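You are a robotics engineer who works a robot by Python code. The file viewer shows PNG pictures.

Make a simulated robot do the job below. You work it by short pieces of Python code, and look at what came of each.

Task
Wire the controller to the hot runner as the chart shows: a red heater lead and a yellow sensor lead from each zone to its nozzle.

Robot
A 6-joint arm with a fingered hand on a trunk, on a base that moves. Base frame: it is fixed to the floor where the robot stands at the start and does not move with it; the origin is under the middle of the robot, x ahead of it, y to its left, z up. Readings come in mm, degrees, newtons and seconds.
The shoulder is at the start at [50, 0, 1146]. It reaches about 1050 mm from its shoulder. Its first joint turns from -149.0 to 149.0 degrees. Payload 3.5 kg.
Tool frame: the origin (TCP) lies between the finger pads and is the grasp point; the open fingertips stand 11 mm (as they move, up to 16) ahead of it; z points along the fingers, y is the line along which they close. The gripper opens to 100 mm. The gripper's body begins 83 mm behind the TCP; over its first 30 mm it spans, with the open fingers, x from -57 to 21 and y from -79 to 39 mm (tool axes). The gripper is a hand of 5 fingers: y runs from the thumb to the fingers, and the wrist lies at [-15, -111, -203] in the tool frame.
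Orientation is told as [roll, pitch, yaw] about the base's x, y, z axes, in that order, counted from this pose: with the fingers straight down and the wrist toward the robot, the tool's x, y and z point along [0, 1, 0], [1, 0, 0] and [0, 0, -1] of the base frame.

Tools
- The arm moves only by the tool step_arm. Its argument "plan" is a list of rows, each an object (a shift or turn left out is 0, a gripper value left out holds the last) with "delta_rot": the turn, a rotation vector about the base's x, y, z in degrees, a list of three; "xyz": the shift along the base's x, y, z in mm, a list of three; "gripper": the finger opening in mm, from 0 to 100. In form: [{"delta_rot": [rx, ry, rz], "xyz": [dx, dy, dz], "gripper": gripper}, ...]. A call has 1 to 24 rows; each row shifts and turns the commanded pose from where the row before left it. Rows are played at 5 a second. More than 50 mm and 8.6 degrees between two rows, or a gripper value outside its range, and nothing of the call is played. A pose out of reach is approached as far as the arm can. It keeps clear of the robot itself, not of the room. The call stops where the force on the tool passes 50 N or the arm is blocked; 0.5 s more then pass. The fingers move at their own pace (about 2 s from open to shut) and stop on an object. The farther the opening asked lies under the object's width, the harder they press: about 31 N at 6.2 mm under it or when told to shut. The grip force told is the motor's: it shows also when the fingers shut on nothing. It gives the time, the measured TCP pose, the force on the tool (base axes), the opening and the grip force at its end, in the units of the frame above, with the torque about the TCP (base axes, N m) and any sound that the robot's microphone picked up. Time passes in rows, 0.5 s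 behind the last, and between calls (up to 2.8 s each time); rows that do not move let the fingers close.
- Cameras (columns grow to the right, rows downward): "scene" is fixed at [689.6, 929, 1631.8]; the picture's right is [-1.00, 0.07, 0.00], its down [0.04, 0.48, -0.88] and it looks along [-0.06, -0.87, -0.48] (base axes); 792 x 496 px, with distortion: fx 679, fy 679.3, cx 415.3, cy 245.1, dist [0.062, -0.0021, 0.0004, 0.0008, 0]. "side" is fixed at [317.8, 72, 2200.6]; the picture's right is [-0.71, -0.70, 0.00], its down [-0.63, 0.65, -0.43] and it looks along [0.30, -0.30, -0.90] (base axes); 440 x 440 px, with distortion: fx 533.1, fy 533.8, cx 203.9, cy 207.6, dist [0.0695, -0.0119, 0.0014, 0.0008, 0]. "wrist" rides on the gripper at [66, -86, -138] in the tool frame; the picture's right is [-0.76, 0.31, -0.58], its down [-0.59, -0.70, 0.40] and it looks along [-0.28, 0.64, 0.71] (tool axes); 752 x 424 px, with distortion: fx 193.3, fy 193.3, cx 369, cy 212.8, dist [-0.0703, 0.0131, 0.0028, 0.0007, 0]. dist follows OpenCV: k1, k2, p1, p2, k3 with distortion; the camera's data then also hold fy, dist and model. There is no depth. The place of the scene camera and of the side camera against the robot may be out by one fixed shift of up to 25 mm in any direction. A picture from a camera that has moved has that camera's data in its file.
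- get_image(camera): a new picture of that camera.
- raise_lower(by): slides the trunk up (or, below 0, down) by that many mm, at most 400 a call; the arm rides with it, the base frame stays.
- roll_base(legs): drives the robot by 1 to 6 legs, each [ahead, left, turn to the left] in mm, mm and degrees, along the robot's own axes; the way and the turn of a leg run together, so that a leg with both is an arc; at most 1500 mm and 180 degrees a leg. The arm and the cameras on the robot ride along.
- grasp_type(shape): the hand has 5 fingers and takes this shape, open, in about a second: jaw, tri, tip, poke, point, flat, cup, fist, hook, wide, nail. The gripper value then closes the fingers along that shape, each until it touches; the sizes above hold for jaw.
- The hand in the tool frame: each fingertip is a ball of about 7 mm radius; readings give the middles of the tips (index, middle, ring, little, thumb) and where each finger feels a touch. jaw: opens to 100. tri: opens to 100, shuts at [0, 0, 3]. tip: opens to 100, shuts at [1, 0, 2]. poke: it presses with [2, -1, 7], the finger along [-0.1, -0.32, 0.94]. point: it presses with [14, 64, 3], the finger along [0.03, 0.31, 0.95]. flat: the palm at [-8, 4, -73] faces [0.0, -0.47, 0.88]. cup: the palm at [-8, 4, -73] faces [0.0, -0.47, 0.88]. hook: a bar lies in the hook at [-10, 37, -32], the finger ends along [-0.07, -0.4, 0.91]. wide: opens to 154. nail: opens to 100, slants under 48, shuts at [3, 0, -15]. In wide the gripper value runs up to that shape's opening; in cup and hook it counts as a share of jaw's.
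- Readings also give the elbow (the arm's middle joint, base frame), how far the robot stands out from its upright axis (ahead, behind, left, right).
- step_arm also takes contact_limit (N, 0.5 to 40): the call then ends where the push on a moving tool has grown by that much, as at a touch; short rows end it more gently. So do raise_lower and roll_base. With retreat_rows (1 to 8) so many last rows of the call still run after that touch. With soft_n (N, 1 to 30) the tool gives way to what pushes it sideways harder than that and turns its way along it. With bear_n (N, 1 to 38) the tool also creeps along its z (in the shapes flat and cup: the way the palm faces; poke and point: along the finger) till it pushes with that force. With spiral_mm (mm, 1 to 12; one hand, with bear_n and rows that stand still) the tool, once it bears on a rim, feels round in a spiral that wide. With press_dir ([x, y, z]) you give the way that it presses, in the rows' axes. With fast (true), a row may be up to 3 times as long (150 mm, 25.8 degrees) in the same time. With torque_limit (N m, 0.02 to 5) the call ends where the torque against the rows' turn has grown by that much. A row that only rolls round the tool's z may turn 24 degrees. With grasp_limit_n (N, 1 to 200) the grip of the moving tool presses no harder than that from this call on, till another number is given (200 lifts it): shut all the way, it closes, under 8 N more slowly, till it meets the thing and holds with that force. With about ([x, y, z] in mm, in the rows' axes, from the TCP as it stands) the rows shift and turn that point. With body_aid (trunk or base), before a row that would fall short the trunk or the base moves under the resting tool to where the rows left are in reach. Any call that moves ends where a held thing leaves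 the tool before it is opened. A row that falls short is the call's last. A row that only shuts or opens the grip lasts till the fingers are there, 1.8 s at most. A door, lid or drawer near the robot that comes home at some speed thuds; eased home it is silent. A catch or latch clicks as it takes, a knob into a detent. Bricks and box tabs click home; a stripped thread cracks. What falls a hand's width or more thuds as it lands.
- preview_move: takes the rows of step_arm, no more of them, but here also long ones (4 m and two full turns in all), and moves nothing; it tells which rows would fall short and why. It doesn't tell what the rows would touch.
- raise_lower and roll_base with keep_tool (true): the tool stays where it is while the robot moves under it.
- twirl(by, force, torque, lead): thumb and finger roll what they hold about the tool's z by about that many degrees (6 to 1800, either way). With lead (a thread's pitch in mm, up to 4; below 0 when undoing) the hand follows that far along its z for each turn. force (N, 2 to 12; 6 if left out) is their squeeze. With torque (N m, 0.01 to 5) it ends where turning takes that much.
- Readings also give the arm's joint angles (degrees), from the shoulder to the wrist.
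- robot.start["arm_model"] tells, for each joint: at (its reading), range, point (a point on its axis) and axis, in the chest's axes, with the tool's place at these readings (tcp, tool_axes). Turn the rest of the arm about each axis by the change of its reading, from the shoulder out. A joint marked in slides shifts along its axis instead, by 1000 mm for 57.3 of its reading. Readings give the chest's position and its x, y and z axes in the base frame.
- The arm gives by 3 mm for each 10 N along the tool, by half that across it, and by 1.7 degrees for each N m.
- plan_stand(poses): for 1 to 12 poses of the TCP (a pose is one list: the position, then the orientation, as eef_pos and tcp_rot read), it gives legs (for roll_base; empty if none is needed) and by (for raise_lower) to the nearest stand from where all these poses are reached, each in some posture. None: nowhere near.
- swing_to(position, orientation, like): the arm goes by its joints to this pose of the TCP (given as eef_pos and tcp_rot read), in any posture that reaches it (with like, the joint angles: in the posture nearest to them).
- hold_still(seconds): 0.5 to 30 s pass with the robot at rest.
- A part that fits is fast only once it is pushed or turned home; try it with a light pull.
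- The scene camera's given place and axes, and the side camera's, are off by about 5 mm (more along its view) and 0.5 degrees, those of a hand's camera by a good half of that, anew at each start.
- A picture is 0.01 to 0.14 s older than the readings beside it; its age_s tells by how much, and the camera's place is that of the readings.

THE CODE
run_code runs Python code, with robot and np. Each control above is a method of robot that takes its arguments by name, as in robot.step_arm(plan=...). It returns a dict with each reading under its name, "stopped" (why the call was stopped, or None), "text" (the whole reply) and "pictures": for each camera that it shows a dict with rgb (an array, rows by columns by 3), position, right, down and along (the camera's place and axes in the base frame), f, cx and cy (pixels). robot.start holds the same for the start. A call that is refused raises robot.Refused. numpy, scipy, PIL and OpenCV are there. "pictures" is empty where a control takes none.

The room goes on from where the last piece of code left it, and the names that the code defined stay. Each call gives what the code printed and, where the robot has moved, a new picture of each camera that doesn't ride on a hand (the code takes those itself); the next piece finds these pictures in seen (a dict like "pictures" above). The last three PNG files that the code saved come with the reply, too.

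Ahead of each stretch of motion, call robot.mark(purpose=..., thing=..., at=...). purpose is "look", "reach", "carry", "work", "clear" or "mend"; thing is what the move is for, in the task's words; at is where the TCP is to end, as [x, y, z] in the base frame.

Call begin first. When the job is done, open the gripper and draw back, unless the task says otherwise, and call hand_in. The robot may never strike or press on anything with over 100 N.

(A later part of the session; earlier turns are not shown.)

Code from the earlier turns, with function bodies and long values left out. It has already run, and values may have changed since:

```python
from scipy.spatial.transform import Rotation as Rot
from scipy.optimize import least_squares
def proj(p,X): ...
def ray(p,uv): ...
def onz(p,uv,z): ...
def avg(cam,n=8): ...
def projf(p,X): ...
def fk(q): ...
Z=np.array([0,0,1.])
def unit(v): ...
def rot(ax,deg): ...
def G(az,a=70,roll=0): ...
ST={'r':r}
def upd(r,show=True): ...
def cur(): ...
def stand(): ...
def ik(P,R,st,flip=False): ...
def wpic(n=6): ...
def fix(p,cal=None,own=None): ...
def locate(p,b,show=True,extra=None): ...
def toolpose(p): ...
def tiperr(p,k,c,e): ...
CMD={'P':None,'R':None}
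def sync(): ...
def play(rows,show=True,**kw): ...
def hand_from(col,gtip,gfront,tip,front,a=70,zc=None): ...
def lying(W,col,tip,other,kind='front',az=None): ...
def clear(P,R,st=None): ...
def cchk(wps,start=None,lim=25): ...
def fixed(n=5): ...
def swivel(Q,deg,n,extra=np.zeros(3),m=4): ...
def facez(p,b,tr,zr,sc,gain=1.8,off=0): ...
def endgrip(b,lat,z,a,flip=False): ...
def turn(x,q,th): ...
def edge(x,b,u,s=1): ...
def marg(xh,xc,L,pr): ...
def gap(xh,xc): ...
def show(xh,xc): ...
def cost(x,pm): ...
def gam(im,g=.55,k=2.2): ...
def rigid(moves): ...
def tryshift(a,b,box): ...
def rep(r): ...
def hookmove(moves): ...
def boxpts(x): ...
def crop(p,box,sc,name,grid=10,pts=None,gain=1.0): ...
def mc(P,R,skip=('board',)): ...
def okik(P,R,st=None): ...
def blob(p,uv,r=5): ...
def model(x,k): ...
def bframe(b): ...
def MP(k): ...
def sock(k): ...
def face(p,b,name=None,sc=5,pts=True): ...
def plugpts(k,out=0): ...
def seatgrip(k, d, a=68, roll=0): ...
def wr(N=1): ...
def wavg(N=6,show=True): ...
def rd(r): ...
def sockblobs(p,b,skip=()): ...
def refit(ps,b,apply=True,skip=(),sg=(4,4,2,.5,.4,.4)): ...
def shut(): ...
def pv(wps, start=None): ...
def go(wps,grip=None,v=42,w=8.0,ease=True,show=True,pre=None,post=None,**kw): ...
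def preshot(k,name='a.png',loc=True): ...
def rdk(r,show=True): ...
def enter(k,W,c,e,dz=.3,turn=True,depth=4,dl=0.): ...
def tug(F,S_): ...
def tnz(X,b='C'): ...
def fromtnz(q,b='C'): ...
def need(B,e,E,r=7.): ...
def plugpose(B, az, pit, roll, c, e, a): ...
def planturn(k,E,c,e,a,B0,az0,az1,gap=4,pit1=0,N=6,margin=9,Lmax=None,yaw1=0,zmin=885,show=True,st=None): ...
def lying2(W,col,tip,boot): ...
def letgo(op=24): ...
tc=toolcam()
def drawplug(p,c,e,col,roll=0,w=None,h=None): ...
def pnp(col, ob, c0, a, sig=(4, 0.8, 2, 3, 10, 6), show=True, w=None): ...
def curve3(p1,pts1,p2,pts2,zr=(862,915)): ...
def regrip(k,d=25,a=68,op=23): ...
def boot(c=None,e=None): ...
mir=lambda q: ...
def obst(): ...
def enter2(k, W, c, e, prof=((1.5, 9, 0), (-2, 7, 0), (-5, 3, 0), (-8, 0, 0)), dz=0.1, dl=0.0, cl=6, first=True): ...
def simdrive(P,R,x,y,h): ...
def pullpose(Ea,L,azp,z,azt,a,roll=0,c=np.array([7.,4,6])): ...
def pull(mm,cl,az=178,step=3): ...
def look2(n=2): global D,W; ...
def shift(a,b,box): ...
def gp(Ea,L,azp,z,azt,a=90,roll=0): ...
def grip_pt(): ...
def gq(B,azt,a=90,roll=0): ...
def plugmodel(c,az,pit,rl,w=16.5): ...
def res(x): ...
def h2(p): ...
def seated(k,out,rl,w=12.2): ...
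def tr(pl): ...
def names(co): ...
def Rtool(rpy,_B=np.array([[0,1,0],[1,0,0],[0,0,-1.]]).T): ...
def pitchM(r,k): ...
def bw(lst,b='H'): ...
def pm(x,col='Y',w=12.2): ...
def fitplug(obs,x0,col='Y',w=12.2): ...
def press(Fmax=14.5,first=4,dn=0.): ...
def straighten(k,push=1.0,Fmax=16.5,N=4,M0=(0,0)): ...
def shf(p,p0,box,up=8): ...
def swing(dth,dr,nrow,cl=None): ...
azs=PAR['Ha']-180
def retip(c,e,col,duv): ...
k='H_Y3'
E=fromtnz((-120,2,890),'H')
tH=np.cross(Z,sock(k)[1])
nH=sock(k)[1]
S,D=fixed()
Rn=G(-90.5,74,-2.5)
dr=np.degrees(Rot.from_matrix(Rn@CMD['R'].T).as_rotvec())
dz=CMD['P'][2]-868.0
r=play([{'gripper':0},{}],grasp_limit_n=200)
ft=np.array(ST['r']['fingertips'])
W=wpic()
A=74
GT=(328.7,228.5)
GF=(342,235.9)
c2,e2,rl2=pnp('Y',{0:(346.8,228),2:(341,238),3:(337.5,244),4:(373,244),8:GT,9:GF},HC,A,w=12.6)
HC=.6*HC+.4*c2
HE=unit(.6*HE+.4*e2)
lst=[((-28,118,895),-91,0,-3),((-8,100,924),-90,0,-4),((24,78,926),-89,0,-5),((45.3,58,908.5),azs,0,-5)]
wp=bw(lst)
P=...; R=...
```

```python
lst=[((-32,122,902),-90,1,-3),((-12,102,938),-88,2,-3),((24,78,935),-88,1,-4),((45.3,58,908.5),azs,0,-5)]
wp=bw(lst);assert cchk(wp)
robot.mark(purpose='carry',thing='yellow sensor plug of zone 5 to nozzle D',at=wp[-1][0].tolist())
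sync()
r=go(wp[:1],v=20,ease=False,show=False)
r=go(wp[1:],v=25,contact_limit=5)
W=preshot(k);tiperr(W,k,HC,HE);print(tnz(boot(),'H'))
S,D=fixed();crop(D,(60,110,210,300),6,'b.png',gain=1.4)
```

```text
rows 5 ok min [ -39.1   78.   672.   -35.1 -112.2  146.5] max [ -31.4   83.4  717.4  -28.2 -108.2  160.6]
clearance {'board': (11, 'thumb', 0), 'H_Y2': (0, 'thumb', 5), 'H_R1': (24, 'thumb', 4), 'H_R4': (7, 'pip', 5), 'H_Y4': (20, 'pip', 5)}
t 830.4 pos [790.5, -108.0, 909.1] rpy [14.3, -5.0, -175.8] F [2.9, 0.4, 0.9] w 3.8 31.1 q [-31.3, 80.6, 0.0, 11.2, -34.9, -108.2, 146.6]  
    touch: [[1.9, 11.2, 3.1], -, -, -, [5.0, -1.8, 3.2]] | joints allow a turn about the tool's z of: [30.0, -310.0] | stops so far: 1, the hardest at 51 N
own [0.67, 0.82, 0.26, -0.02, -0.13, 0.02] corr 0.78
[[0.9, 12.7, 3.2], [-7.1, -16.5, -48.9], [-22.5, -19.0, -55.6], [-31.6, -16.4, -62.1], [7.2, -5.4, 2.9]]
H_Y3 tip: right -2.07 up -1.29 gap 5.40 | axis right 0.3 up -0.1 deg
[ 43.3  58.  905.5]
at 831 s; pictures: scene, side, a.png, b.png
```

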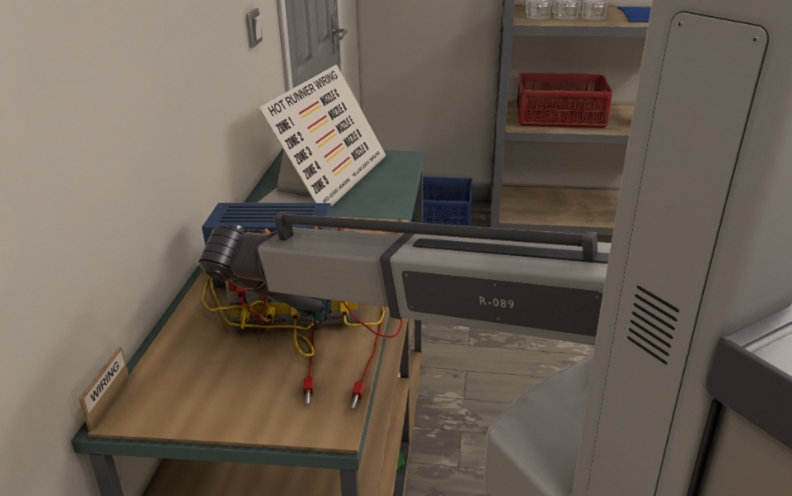

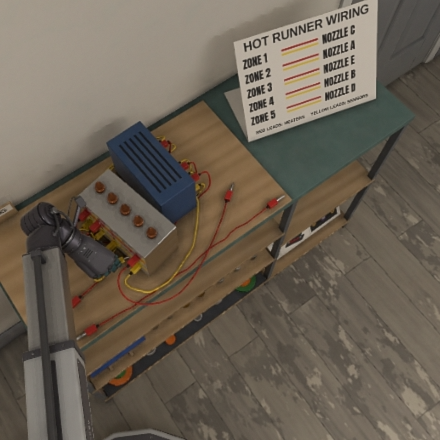

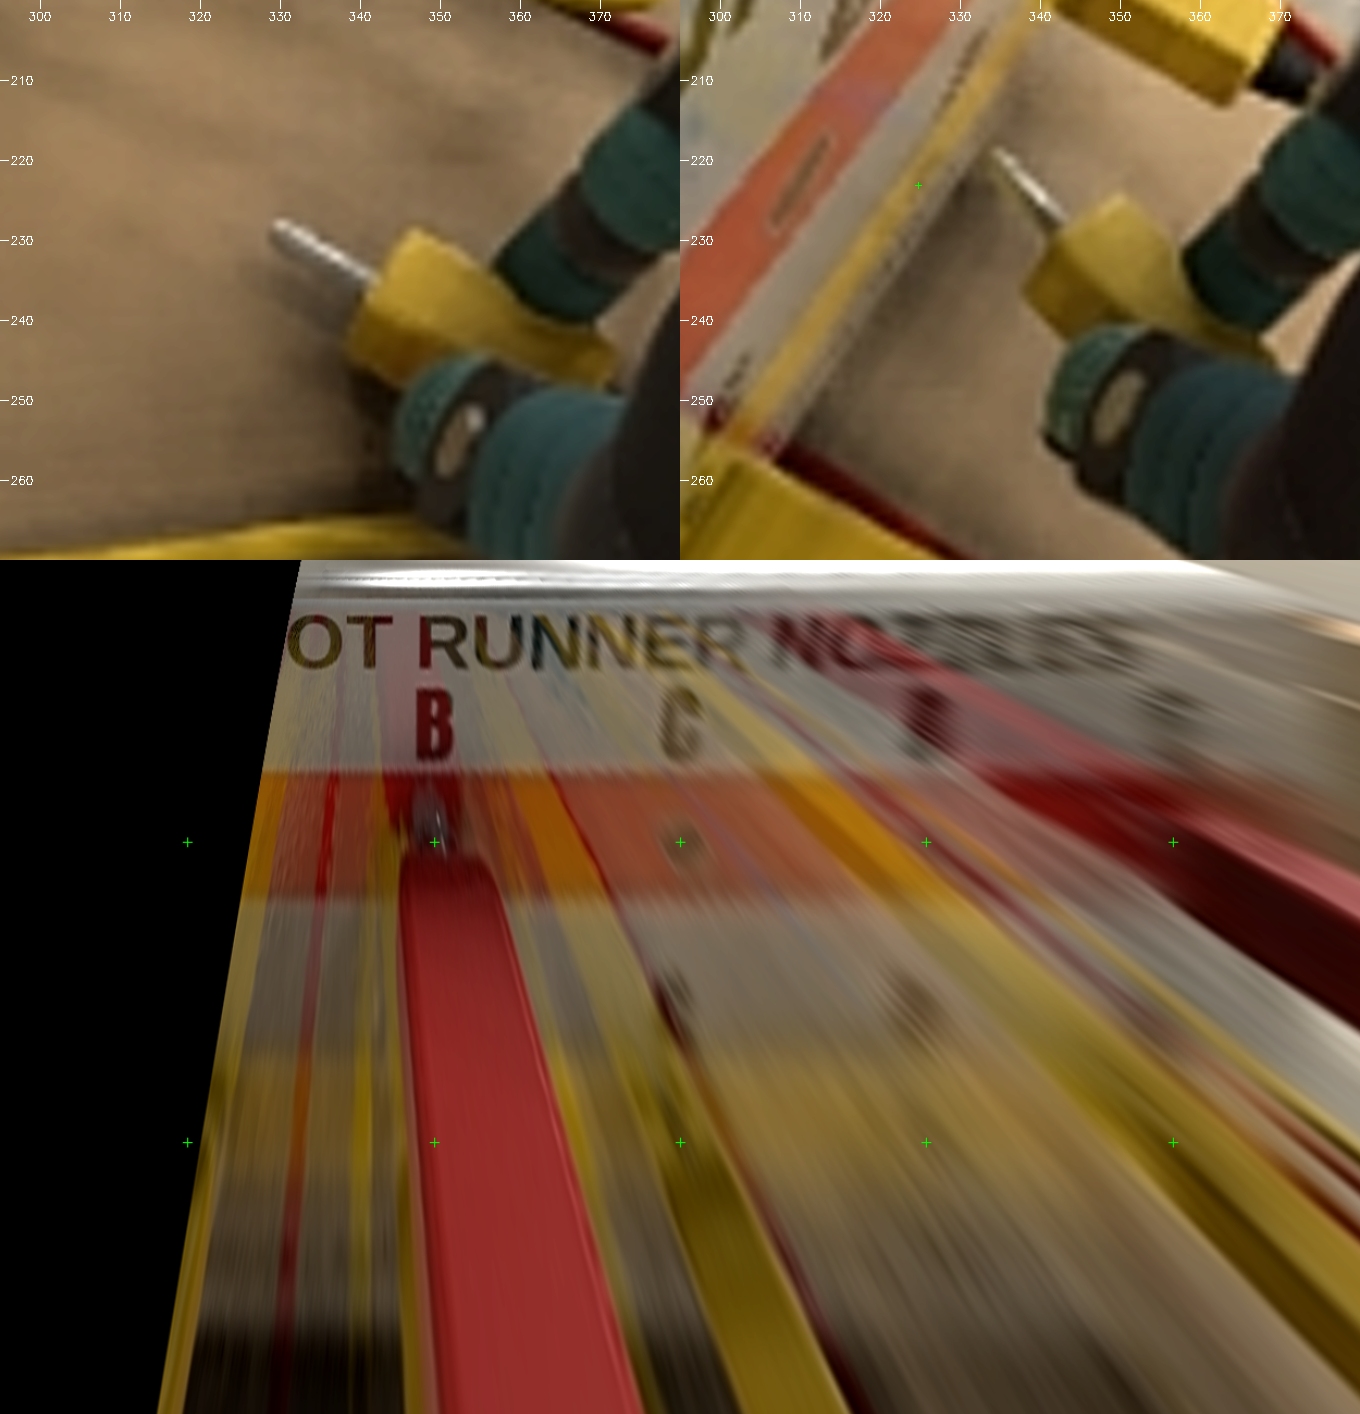

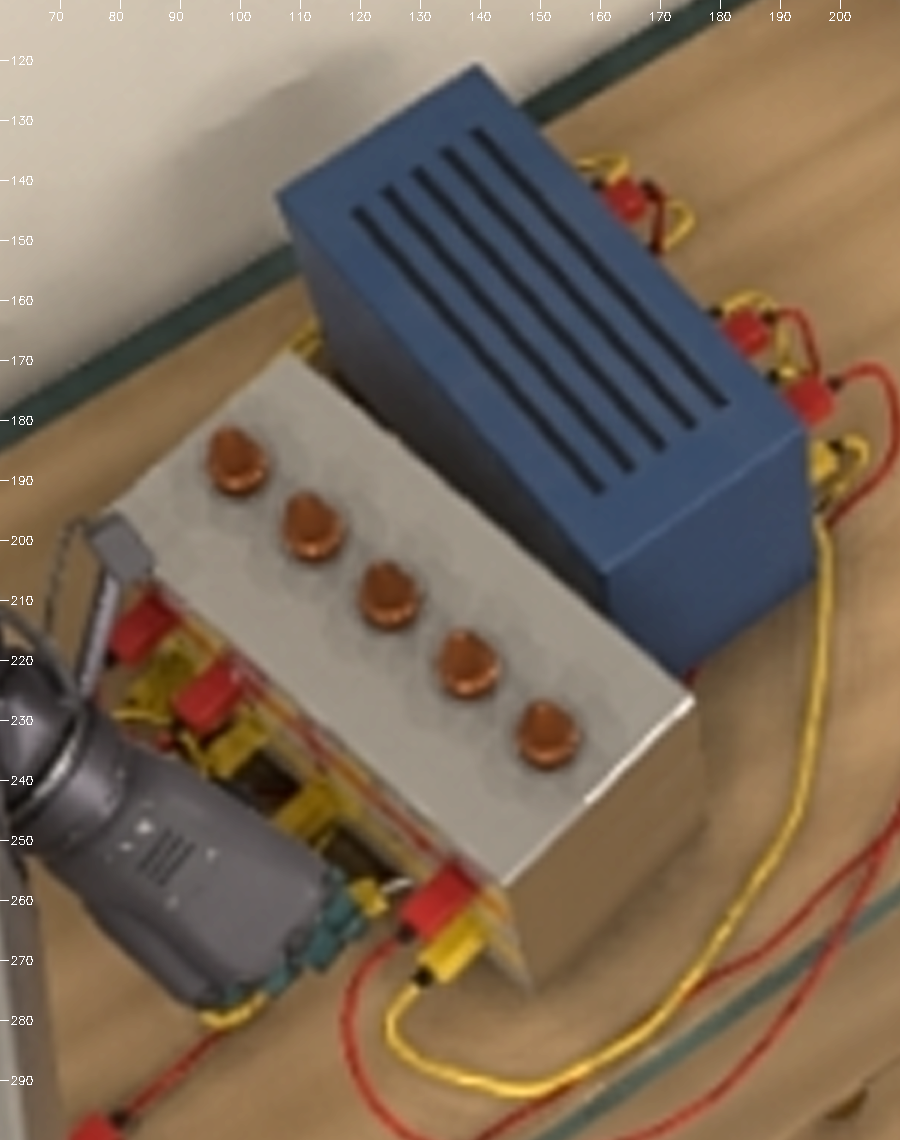

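```python
crop(S,(190,270,350,380),8,'a.png',gain=1.6)
crop(W,(315,205,380,255),18,'b.png',gain=1.9,grid=5)
crop(W,(200,150,460,400),4.5,'c.png',gain=1.7)
print(ST['r']['moment'])
```

```text
[0.01, -0.04, -0.02]
at 831 s; pictures: a.png, b.png, c.png
```

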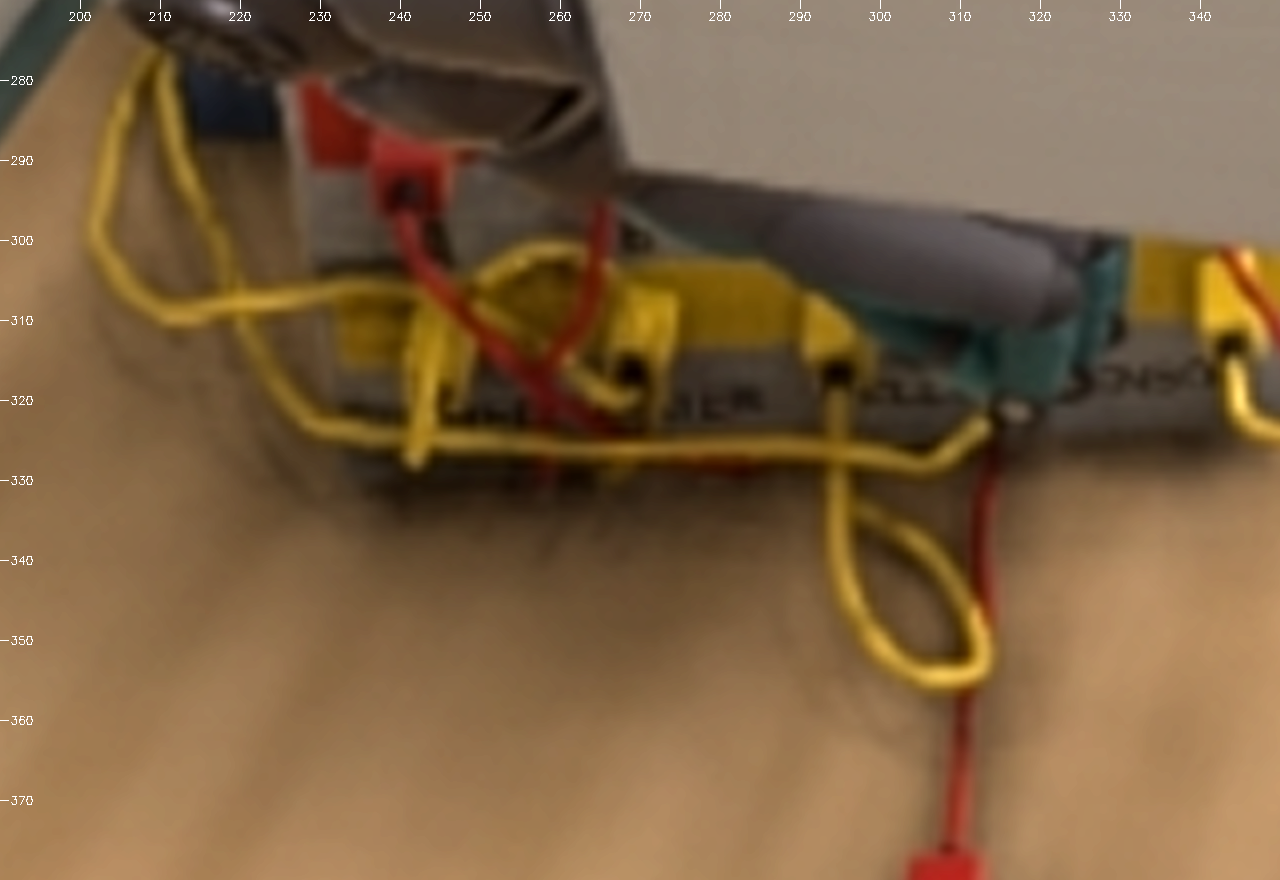

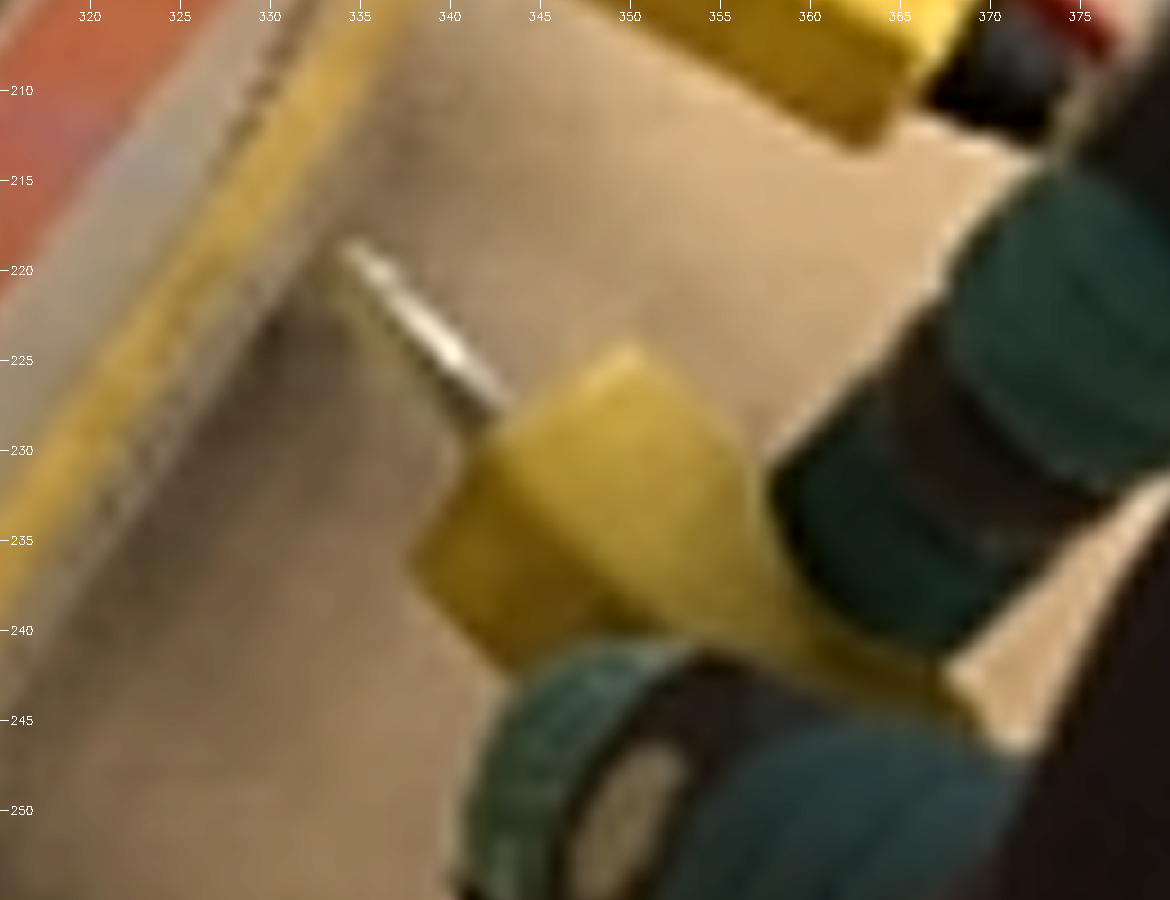

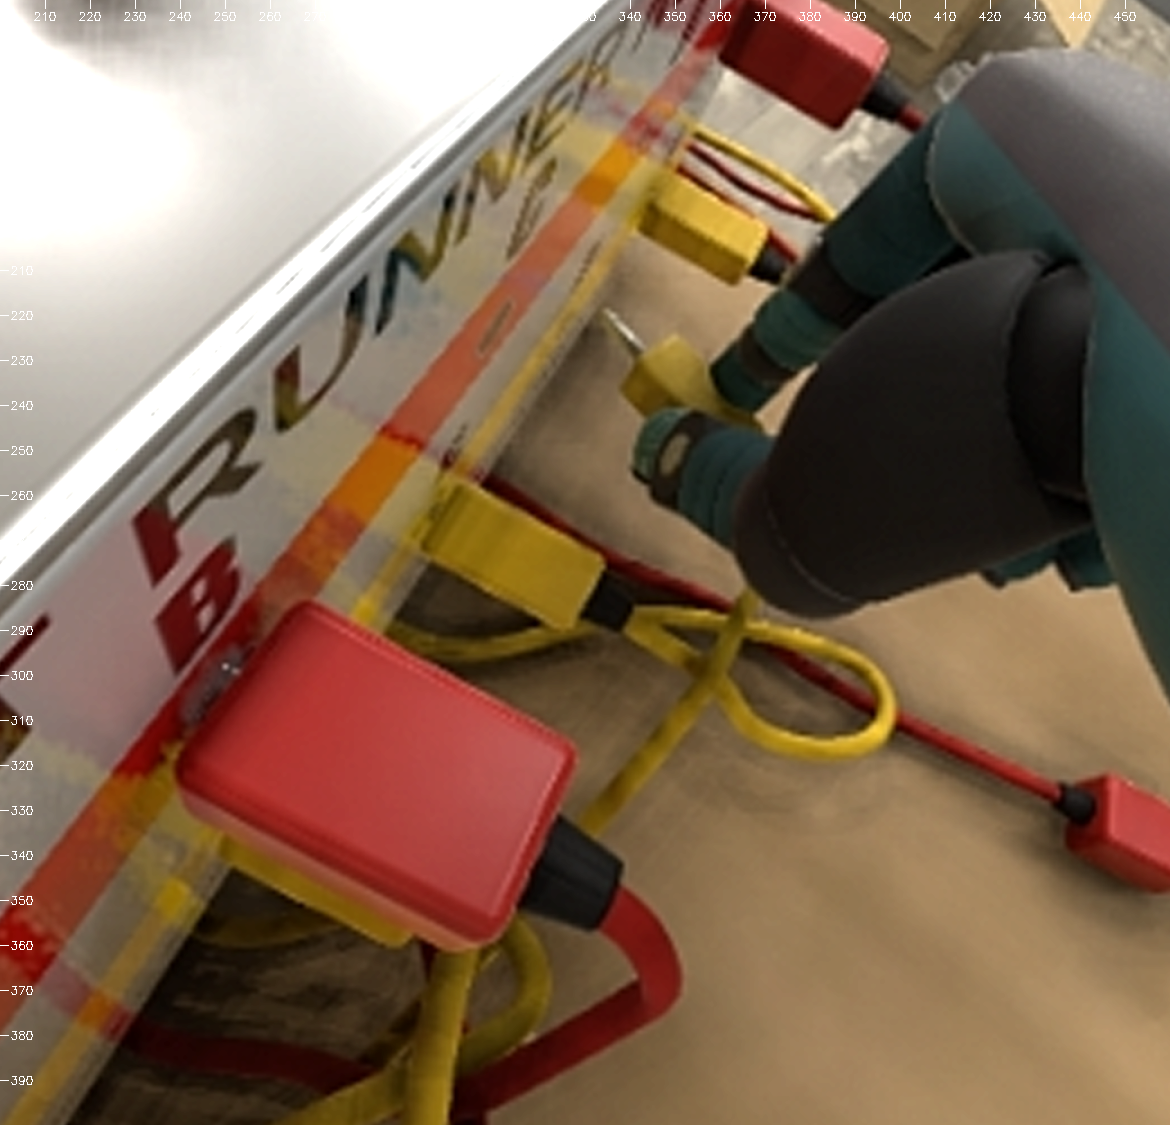

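```python
ft=np.array(ST['r']['fingertips']);print((ft[0]+ft[4])/2,np.degrees(np.arctan2(ft[4,0]-ft[0,0],ft[0,1]-ft[4,1])))
c3,e3,rl3=pnp('Y',{0:(350,223.7),2:(341.8,230),3:(337.4,236.5),8:(333.5,218.9),9:(343,229.6)},HC,A,sig=(4,1.0,1.5,25,12,15),w=12.6)
tiperr(W,k,c3,e3)
crop(W,(315,205,380,255),16,'b.png',gain=1.9,grid=5,pts=list(projf(tc,drawplug(None,c3,e3,'Y',rl3,12.6))))
D=avg('side',12);D['cam']='side';P,R=toolpose(W)
pts=[P+R@(c3+e3*s) for s in (28,14,0)]+[MP('H_Y4')+nH*s for s in (0,28,36.5)]+[MP('H_R4')+nH*s for s in (0,28,36.5)]+[MP('H_Y3')]
crop(D,(108,240,150,282),24,'a.png',gain=1.4,grid=5,pts=list(proj(fix(D),np.array(pts))))
```

```text
[4.  3.6 3. ] 19.191284815747775
fwd,lat,up,yaw,pitch,roll [ 2.4  0.9  0.8 21.6  4.3  4.4] sd [0.3 0.8 1.2 2.1 2.9 4. ] res [ 0.9 -0.5 -0.5  0.2 -1.2  0.2 -0.   0.1  0.8  0.6] c [5.7 4.8 5. ] tip [31.2 15.1 10.2]
H_Y3 tip: right 7.73 up 1.73 gap 4.65 | axis right 18.9 up 4.5 deg
at 831 s; pictures: b.png, a.png
```

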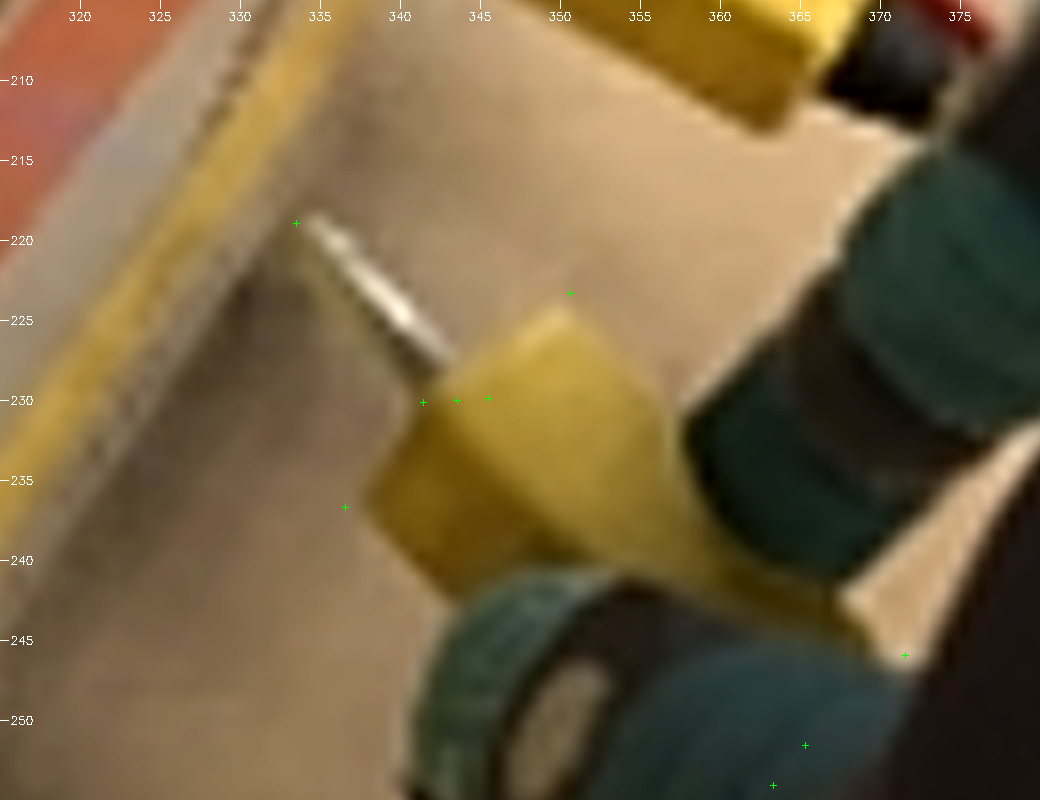

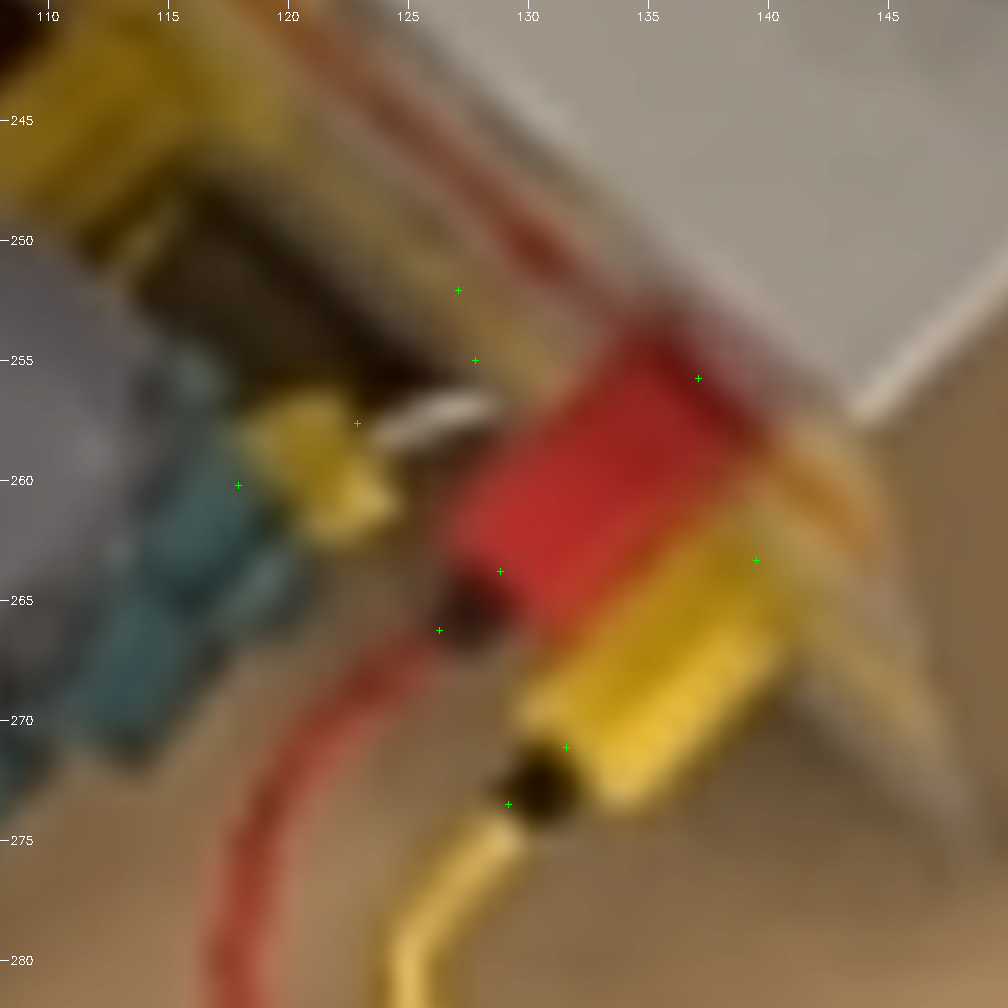

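```python
def joint(W,D,ob,sob,c0,a,sig,col='Y',w=12.6,off=(.15,.55),e0=None):
    # wrist corners + side-camera points (axis distance from centre -> pixel); side points only count across the plug
    e00=np.array([np.sin(np.radians(a)),0,np.cos(np.radians(a))]);up=np.array([e00[2],0,-e00[0]]);ey=np.array([0,1.,0]);P,R=toolpose(W);q=fix(D)
    def mk(x): return c0+x[0]*e00+x[1]*ey+x[2]*up,unit(e00+np.tan(np.radians(x[3]))*ey+np.tan(np.radians(x[4]))*up)
    def res(x):
        c,e=mk(x);uv=projf(tc,drawplug(None,c,e,col,x[5],w));o=[(uv[i]-np.array(p))/(.4 if i==8 else .7) for i,p in ob.items()]
        a_,b_=proj(q,np.array([P+R@c,P+R@(c+e*28)]))+np.array(off);d=unit(b_-a_);nn=np.array([-d[1],d[0]])
        return np.r_[np.concatenate(o),[(np.array(p)-a_)@nn/.5 for p in sob],(x-(np.zeros(6) if e0 is None else e0))/np.array(sig)]
    so=least_squares(res,np.zeros(6));c,e=mk(so.x);print('fwd,lat,up,yaw,pitch,roll',so.x,'res',so.fun[:-6]);return c,e
c3,e3=joint(W,D,{0:(350,223.7),2:(341.8,230),3:(337.4,236.5),8:(333.5,218.9),9:(343,229.6)},[(122.9,258.9),(124,258.1),(127.5,256.9)],HC,A,(4,1.2,1.2,25,4,15))
tiperr(W,k,c3,e3)
P,R=toolpose(W);X,n=sock(k)
Rn=rot(Z,6)@R;Pn=X+n*4.0+tH*0.5+Z*.4-Rn@(c3+e3*28)
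Pc=Pn+CMD['P']-P;Rc_=rot(Z,6)@CMD['R']
print(tnz(Pn,'H')-tnz(P,'H'),{j:(round(v[0]),v[1]) for j,v in clear(Pn,Rn).items() if v[0]<25},{j:(round(v[0]),v[1]) for j,v in clear(Pn-n*20+tH*6,Rn).items() if v[0]<25})
```

```text
fwd,lat,up,yaw,pitch,roll [ 2.5  1.4  0.  22.7  2.1  5. ] res [ 0.7 -0.6 -0.9 -0.3 -1.   0.2  0.3  0.4  0.8  0.5  0.2 -0.2  0.7]
H_Y3 tip: right 8.97 up 0.07 gap 4.70 | axis right 20.1 up 2.5 deg
[-4.9  0.7  0.3] {'H_Y4': (21, 'pip'), 'H_Y2': (-2, 'thumb'), 'H_R1': (20, 'thumb'), 'H_R4': (14, 'pip')} {'H': (7, 'pip'), 'H_Y4': (16, 'pip'), 'H_Y2': (-3, 'thumb'), 'H_R1': (22, 'thumb'), 'H_R4': (7, 'kn')}
at 831 s; pictures: none, as the robot has not moved
```

```python
r=go([(Pc,Rc_)],v=4,w=3,ease=False)
W=wpic();locate(W,'H');print(ST['r']['fingertips'])
crop(W,(315,205,380,255),16,'b.png',gain=1.9,grid=5,pts=list(projf(tc,drawplug(None,c3,e3,'Y',5,12.6)))+list(proj(fix(W),X)))
D=avg('side',12);D['cam']='side';P,R=toolpose(W)
pts=[P+R@(c3+e3*s) for s in (28,14,0)]+[MP('H_Y4')+nH*s for s in (0,28,36.5)]+[MP('H_Y3')]
crop(D,(108,240,150,282),24,'a.png',gain=1.4,grid=5,pts=list(proj(fix(D),np.array(pts))+np.array([.15,.55])));tiperr(W,k,c3,e3)
```

```text
t 831.8 pos [794.5, -108.4, 910.7] rpy [14.5, -5.1, -169.5] F [3.0, -1.1, 1.3] w 5.1 30.9 q [-32.1, 80.5, 0.0, 10.6, -37.1, -104.9, 142.2]  
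    touch: [[2.6, 11.0, 3.6], -, -, -, [3.6, -2.5, 2.8]] | joints allow a turn about the tool's z of: [30.0, -300.0] | stops so far: 1, the hardest at 51 N
own [0.88, -0.42, -0.25, -0.57, -0.66, 0.23] corr 0.75
[[0.9, 12.7, 3.2], [-7.1, -16.5, -48.9], [-22.5, -19.0, -55.6], [-31.6, -16.4, -62.1], [6.8, -6.0, 2.8]]
H_Y3 tip: right -0.31 up -0.23 gap 1.67 | axis right 13.9 up 3.0 deg
at 834 s; pictures: scene, side, b.png, a.png
```

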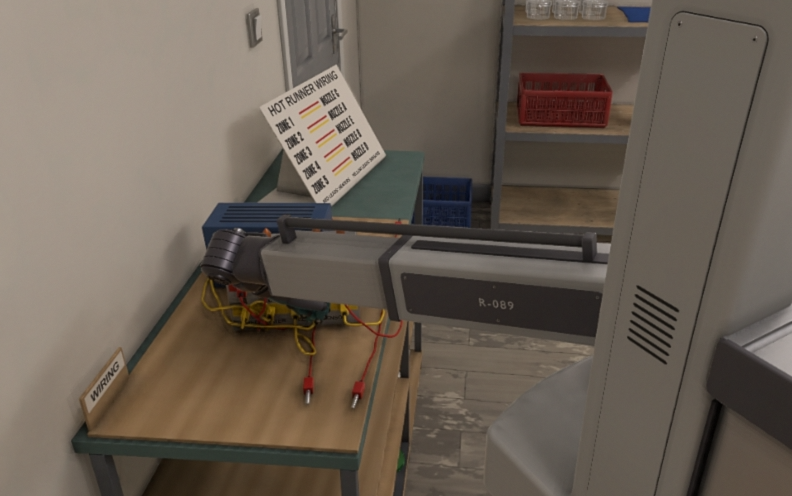

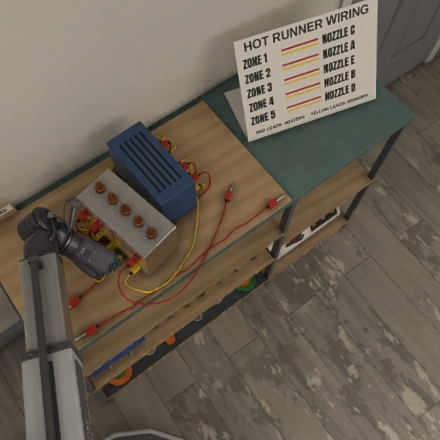

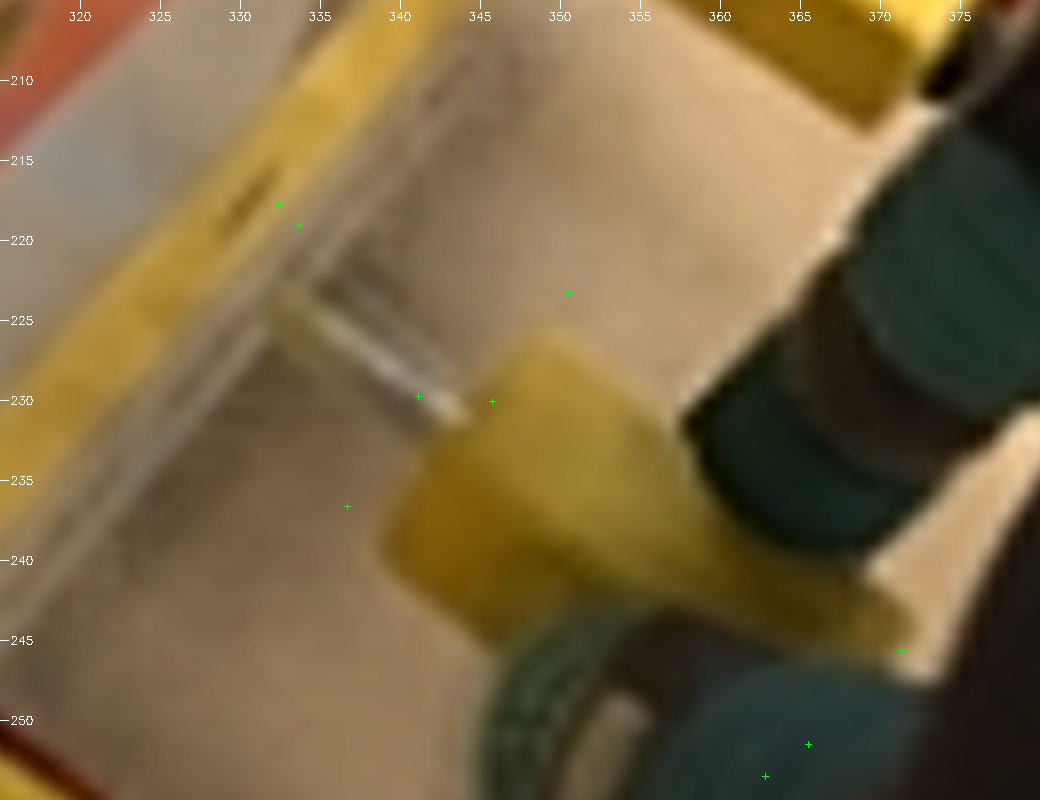

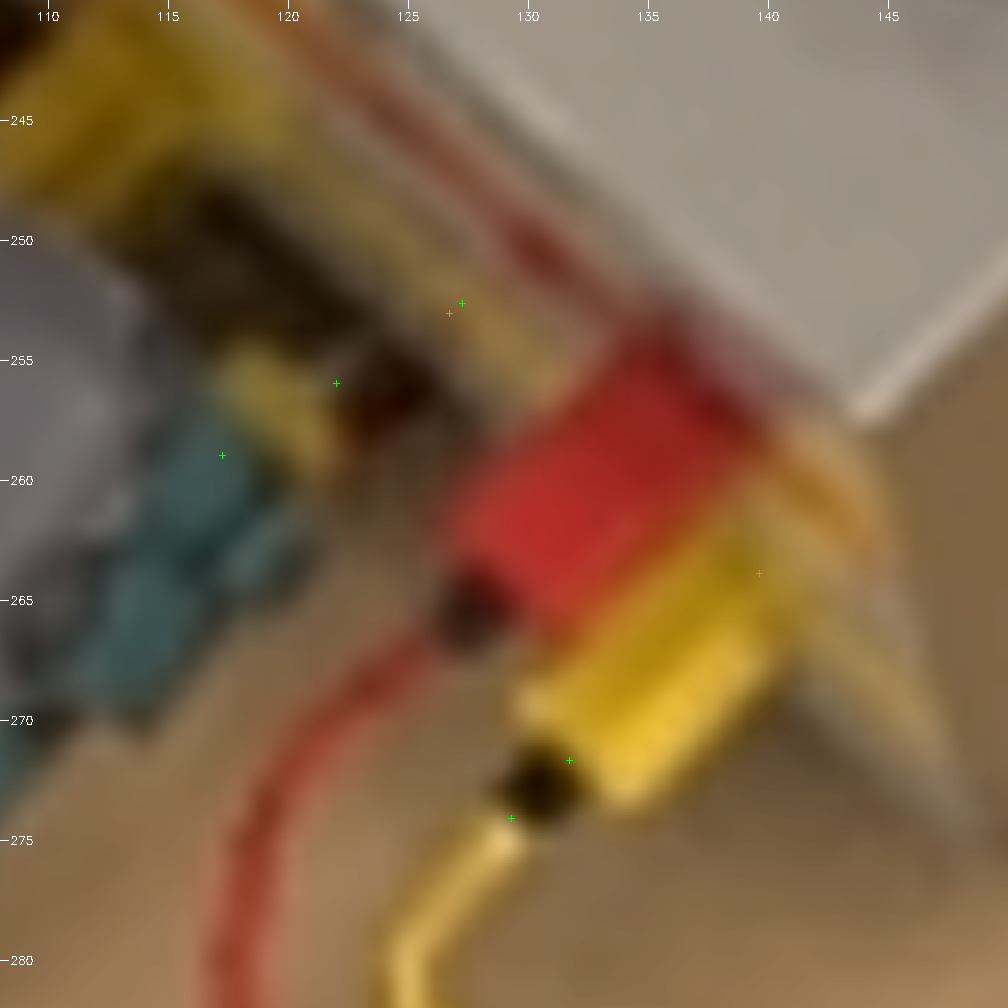

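```python
r=upd(robot.hold_still(seconds=0.5));print(r['fingertips'])
W=wpic(8);W['own']=np.array([0.67,0.82,0.26,-0.02,-0.13,0.02])
crop(W,(315,205,380,255),16,'b.png',gain=2.0,grid=5,pts=list(proj(fix(W),X)))
D=avg('side',12);D['cam']='side'
crop(D,(108,240,140,272),28,'a.png',gain=1.8,grid=5)
face(W,'H','c.png')
```

```text
t 834.4 pos [794.5, -108.9, 910.5] rpy [14.5, -5.1, -169.5] F [3.5, -0.8, -0.6] w 8.6 31.1 q [-32.1, 80.4, 0.0, 10.6, -37.1, -104.8, 142.2]  
    mean force: [3.56, -0.42, 0.28] | touch: [[0.4, 11.4, 2.8], -, -, -, [1.3, -0.7, 3.5]] | stops so far: 1, the hardest at 51 N
[[0.5, 14.3, 3.1], [-7.1, -16.5, -48.9], [-22.5, -19.0, -55.6], [-31.6, -16.4, -62.1], [2.3, -5.7, 1.8]]
at 834 s; pictures: scene, side, b.png, a.png, c.png
```

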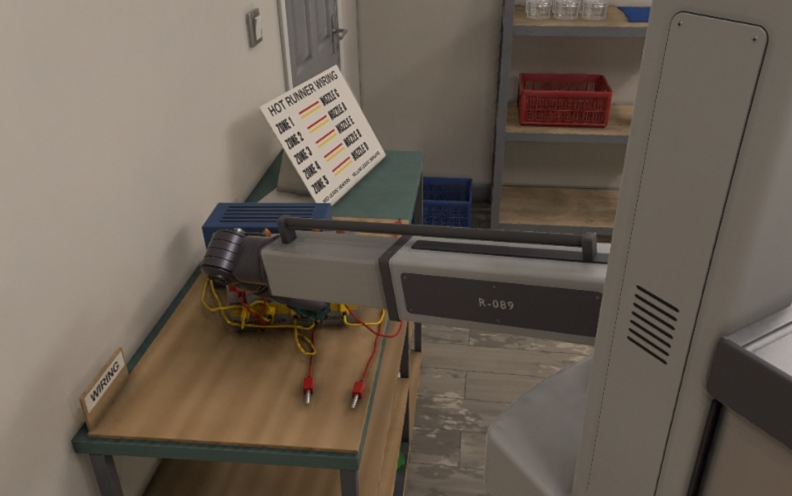

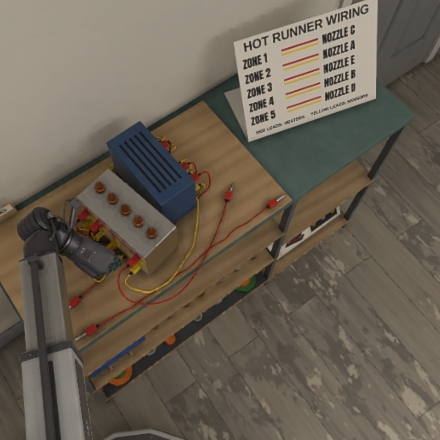

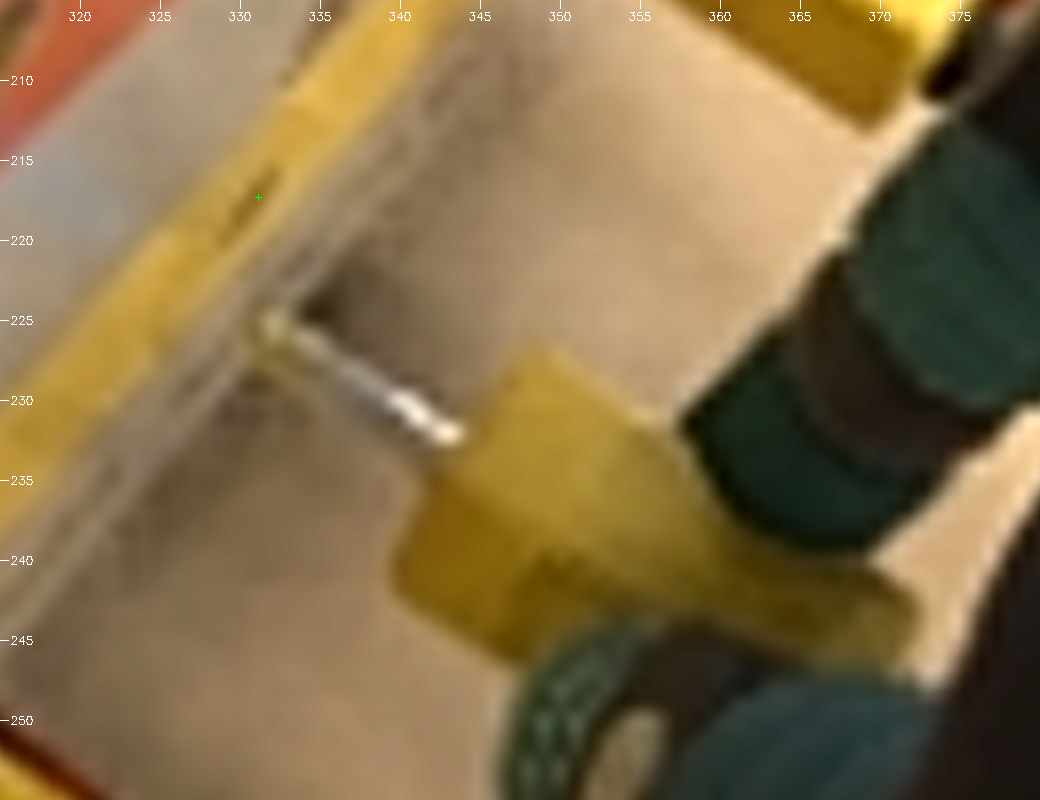

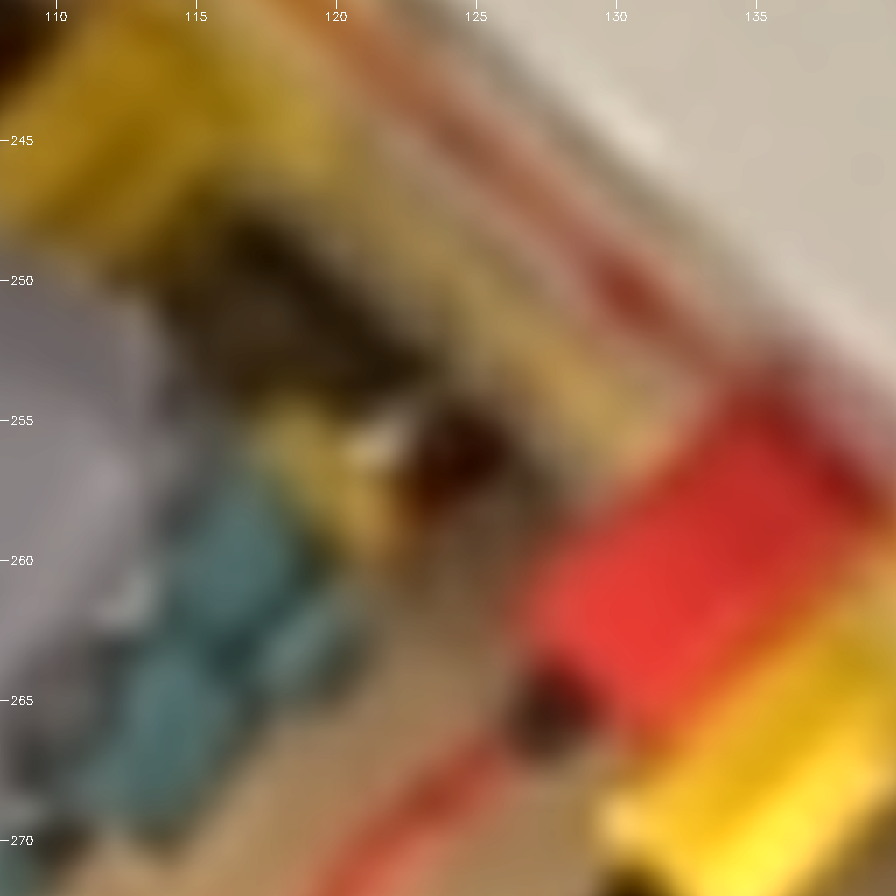

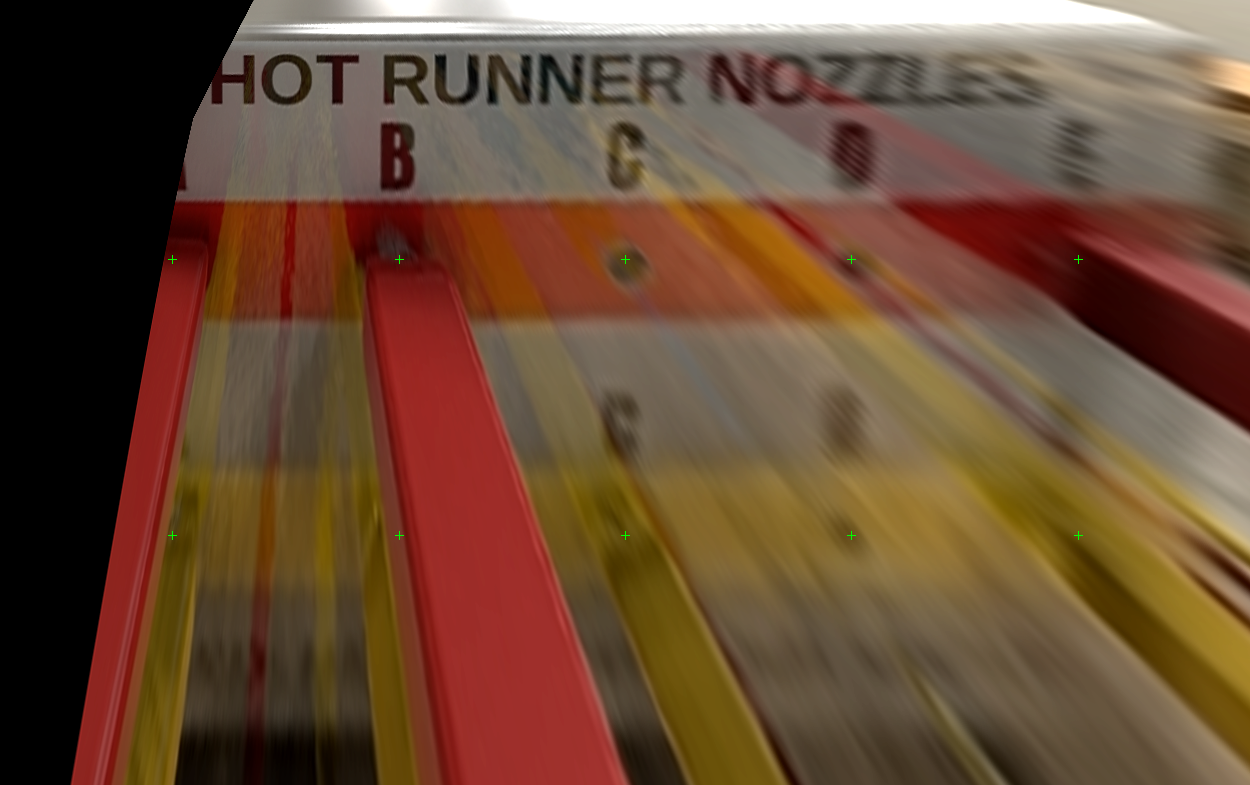

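```python
def pin_own(W,X,uv):
    # shift the picture's own offset across the ray so that X falls on uv
    q=fix(W);d=ray(q,[uv])[0];v=X-q['position'];off=v-d*(v@d)/(d@d);W['own']=np.array(W['own'],float);W['own'][:3]+=off;print('own',W['own'],proj(fix(W),X))
pin_own(W,X,(330.5,217.8))
ob={0:(348.6,225.8),2:(342.3,234.8),3:(339.2,241),4:(373,243),8:(330.5,225.4),9:(343.3,233.3)}
c3,e3=joint(W,D,ob,[(120.3,256.8),(121.5,255.7),(123.2,254.0)],HC,A,(4,1.2,1.2,15,4,15));tiperr(W,k,c3,e3)
c4,e4=joint(W,D,ob,[],HC,A,(4,1.2,1.2,15,4,15));tiperr(W,k,c4,e4)
print(c3,e3,ST['r']['fingertips'])
```

```text
own [ 0.1  1.   0.7 -0.  -0.1  0. ] [[330.5 217.8]]
fwd,lat,up,yaw,pitch,roll [ 0.2  1.6 -0.5  8.4  0.1  3.7] res [ 0.1 -0.2 -0.9  0.1 -1.8  1.   1.5 -0.3  0.6 -0.5 -0.   0.6  0.2  0.3  0.1]
H_Y3 tip: right -5.68 up -1.56 gap 4.47 | axis right 0.2 up -0.5 deg
fwd,lat,up,yaw,pitch,roll [ 0.2  1.4 -0.1  7.9  0.8  3.8] res [ 0.1 -0.2 -0.7  0.2 -1.8  1.1  1.6 -0.3  0.4 -0.6 -0.   0.6]
H_Y3 tip: right -6.24 up -0.85 gap 4.51 | axis right -0.3 up 0.2 deg
[3.3 5.6 5.6] [1.  0.1 0.3] [[0.5, 14.3, 3.1], [-7.1, -16.5, -48.9], [-22.5, -19.0, -55.6], [-31.6, -16.4, -62.1], [2.3, -5.7, 1.8]]
at 834 s; pictures: none, as the robot has not moved
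```

```python
own=W['own'].copy()
r=play([{'xyz':((tH*5.2+Z*1.6-nH*1.0)/2).tolist()}]*2+[{}]*5);print(r['fingertips'])
W=wpic(8);W['own']=own.copy()
crop(W,(315,205,380,255),16,'b.png',gain=2.0,grid=5,pts=list(proj(fix(W),X)))
D=avg('side',12);D['cam']='side'
crop(D,(108,240,140,272),28,'a.png',gain=1.8,grid=5)
```

```text
t 835.8 pos [790.1, -109.5, 912.1] rpy [14.5, -5.1, -169.5] F [4.7, 0.3, -0.4] w 8.6 30.7 q [-31.8, 80.5, 0.0, 10.4, -37.2, -104.7, 141.9]  
    mean force: [5.19, -0.38, -0.01] | touch: [[1.2, 12.2, 2.9], -, -, -, [0.6, -1.9, 3.6]] | joints allow a turn about the tool's z of: [30.0, -300.0] | stops so far: 1, the hardest at 51 N
[[0.5, 14.3, 3.1], [-7.1, -16.5, -48.9], [-22.5, -19.0, -55.6], [-31.6, -16.4, -62.1], [2.3, -5.7, 1.8]]
at 840 s; pictures: scene, side, b.png, a.png
```

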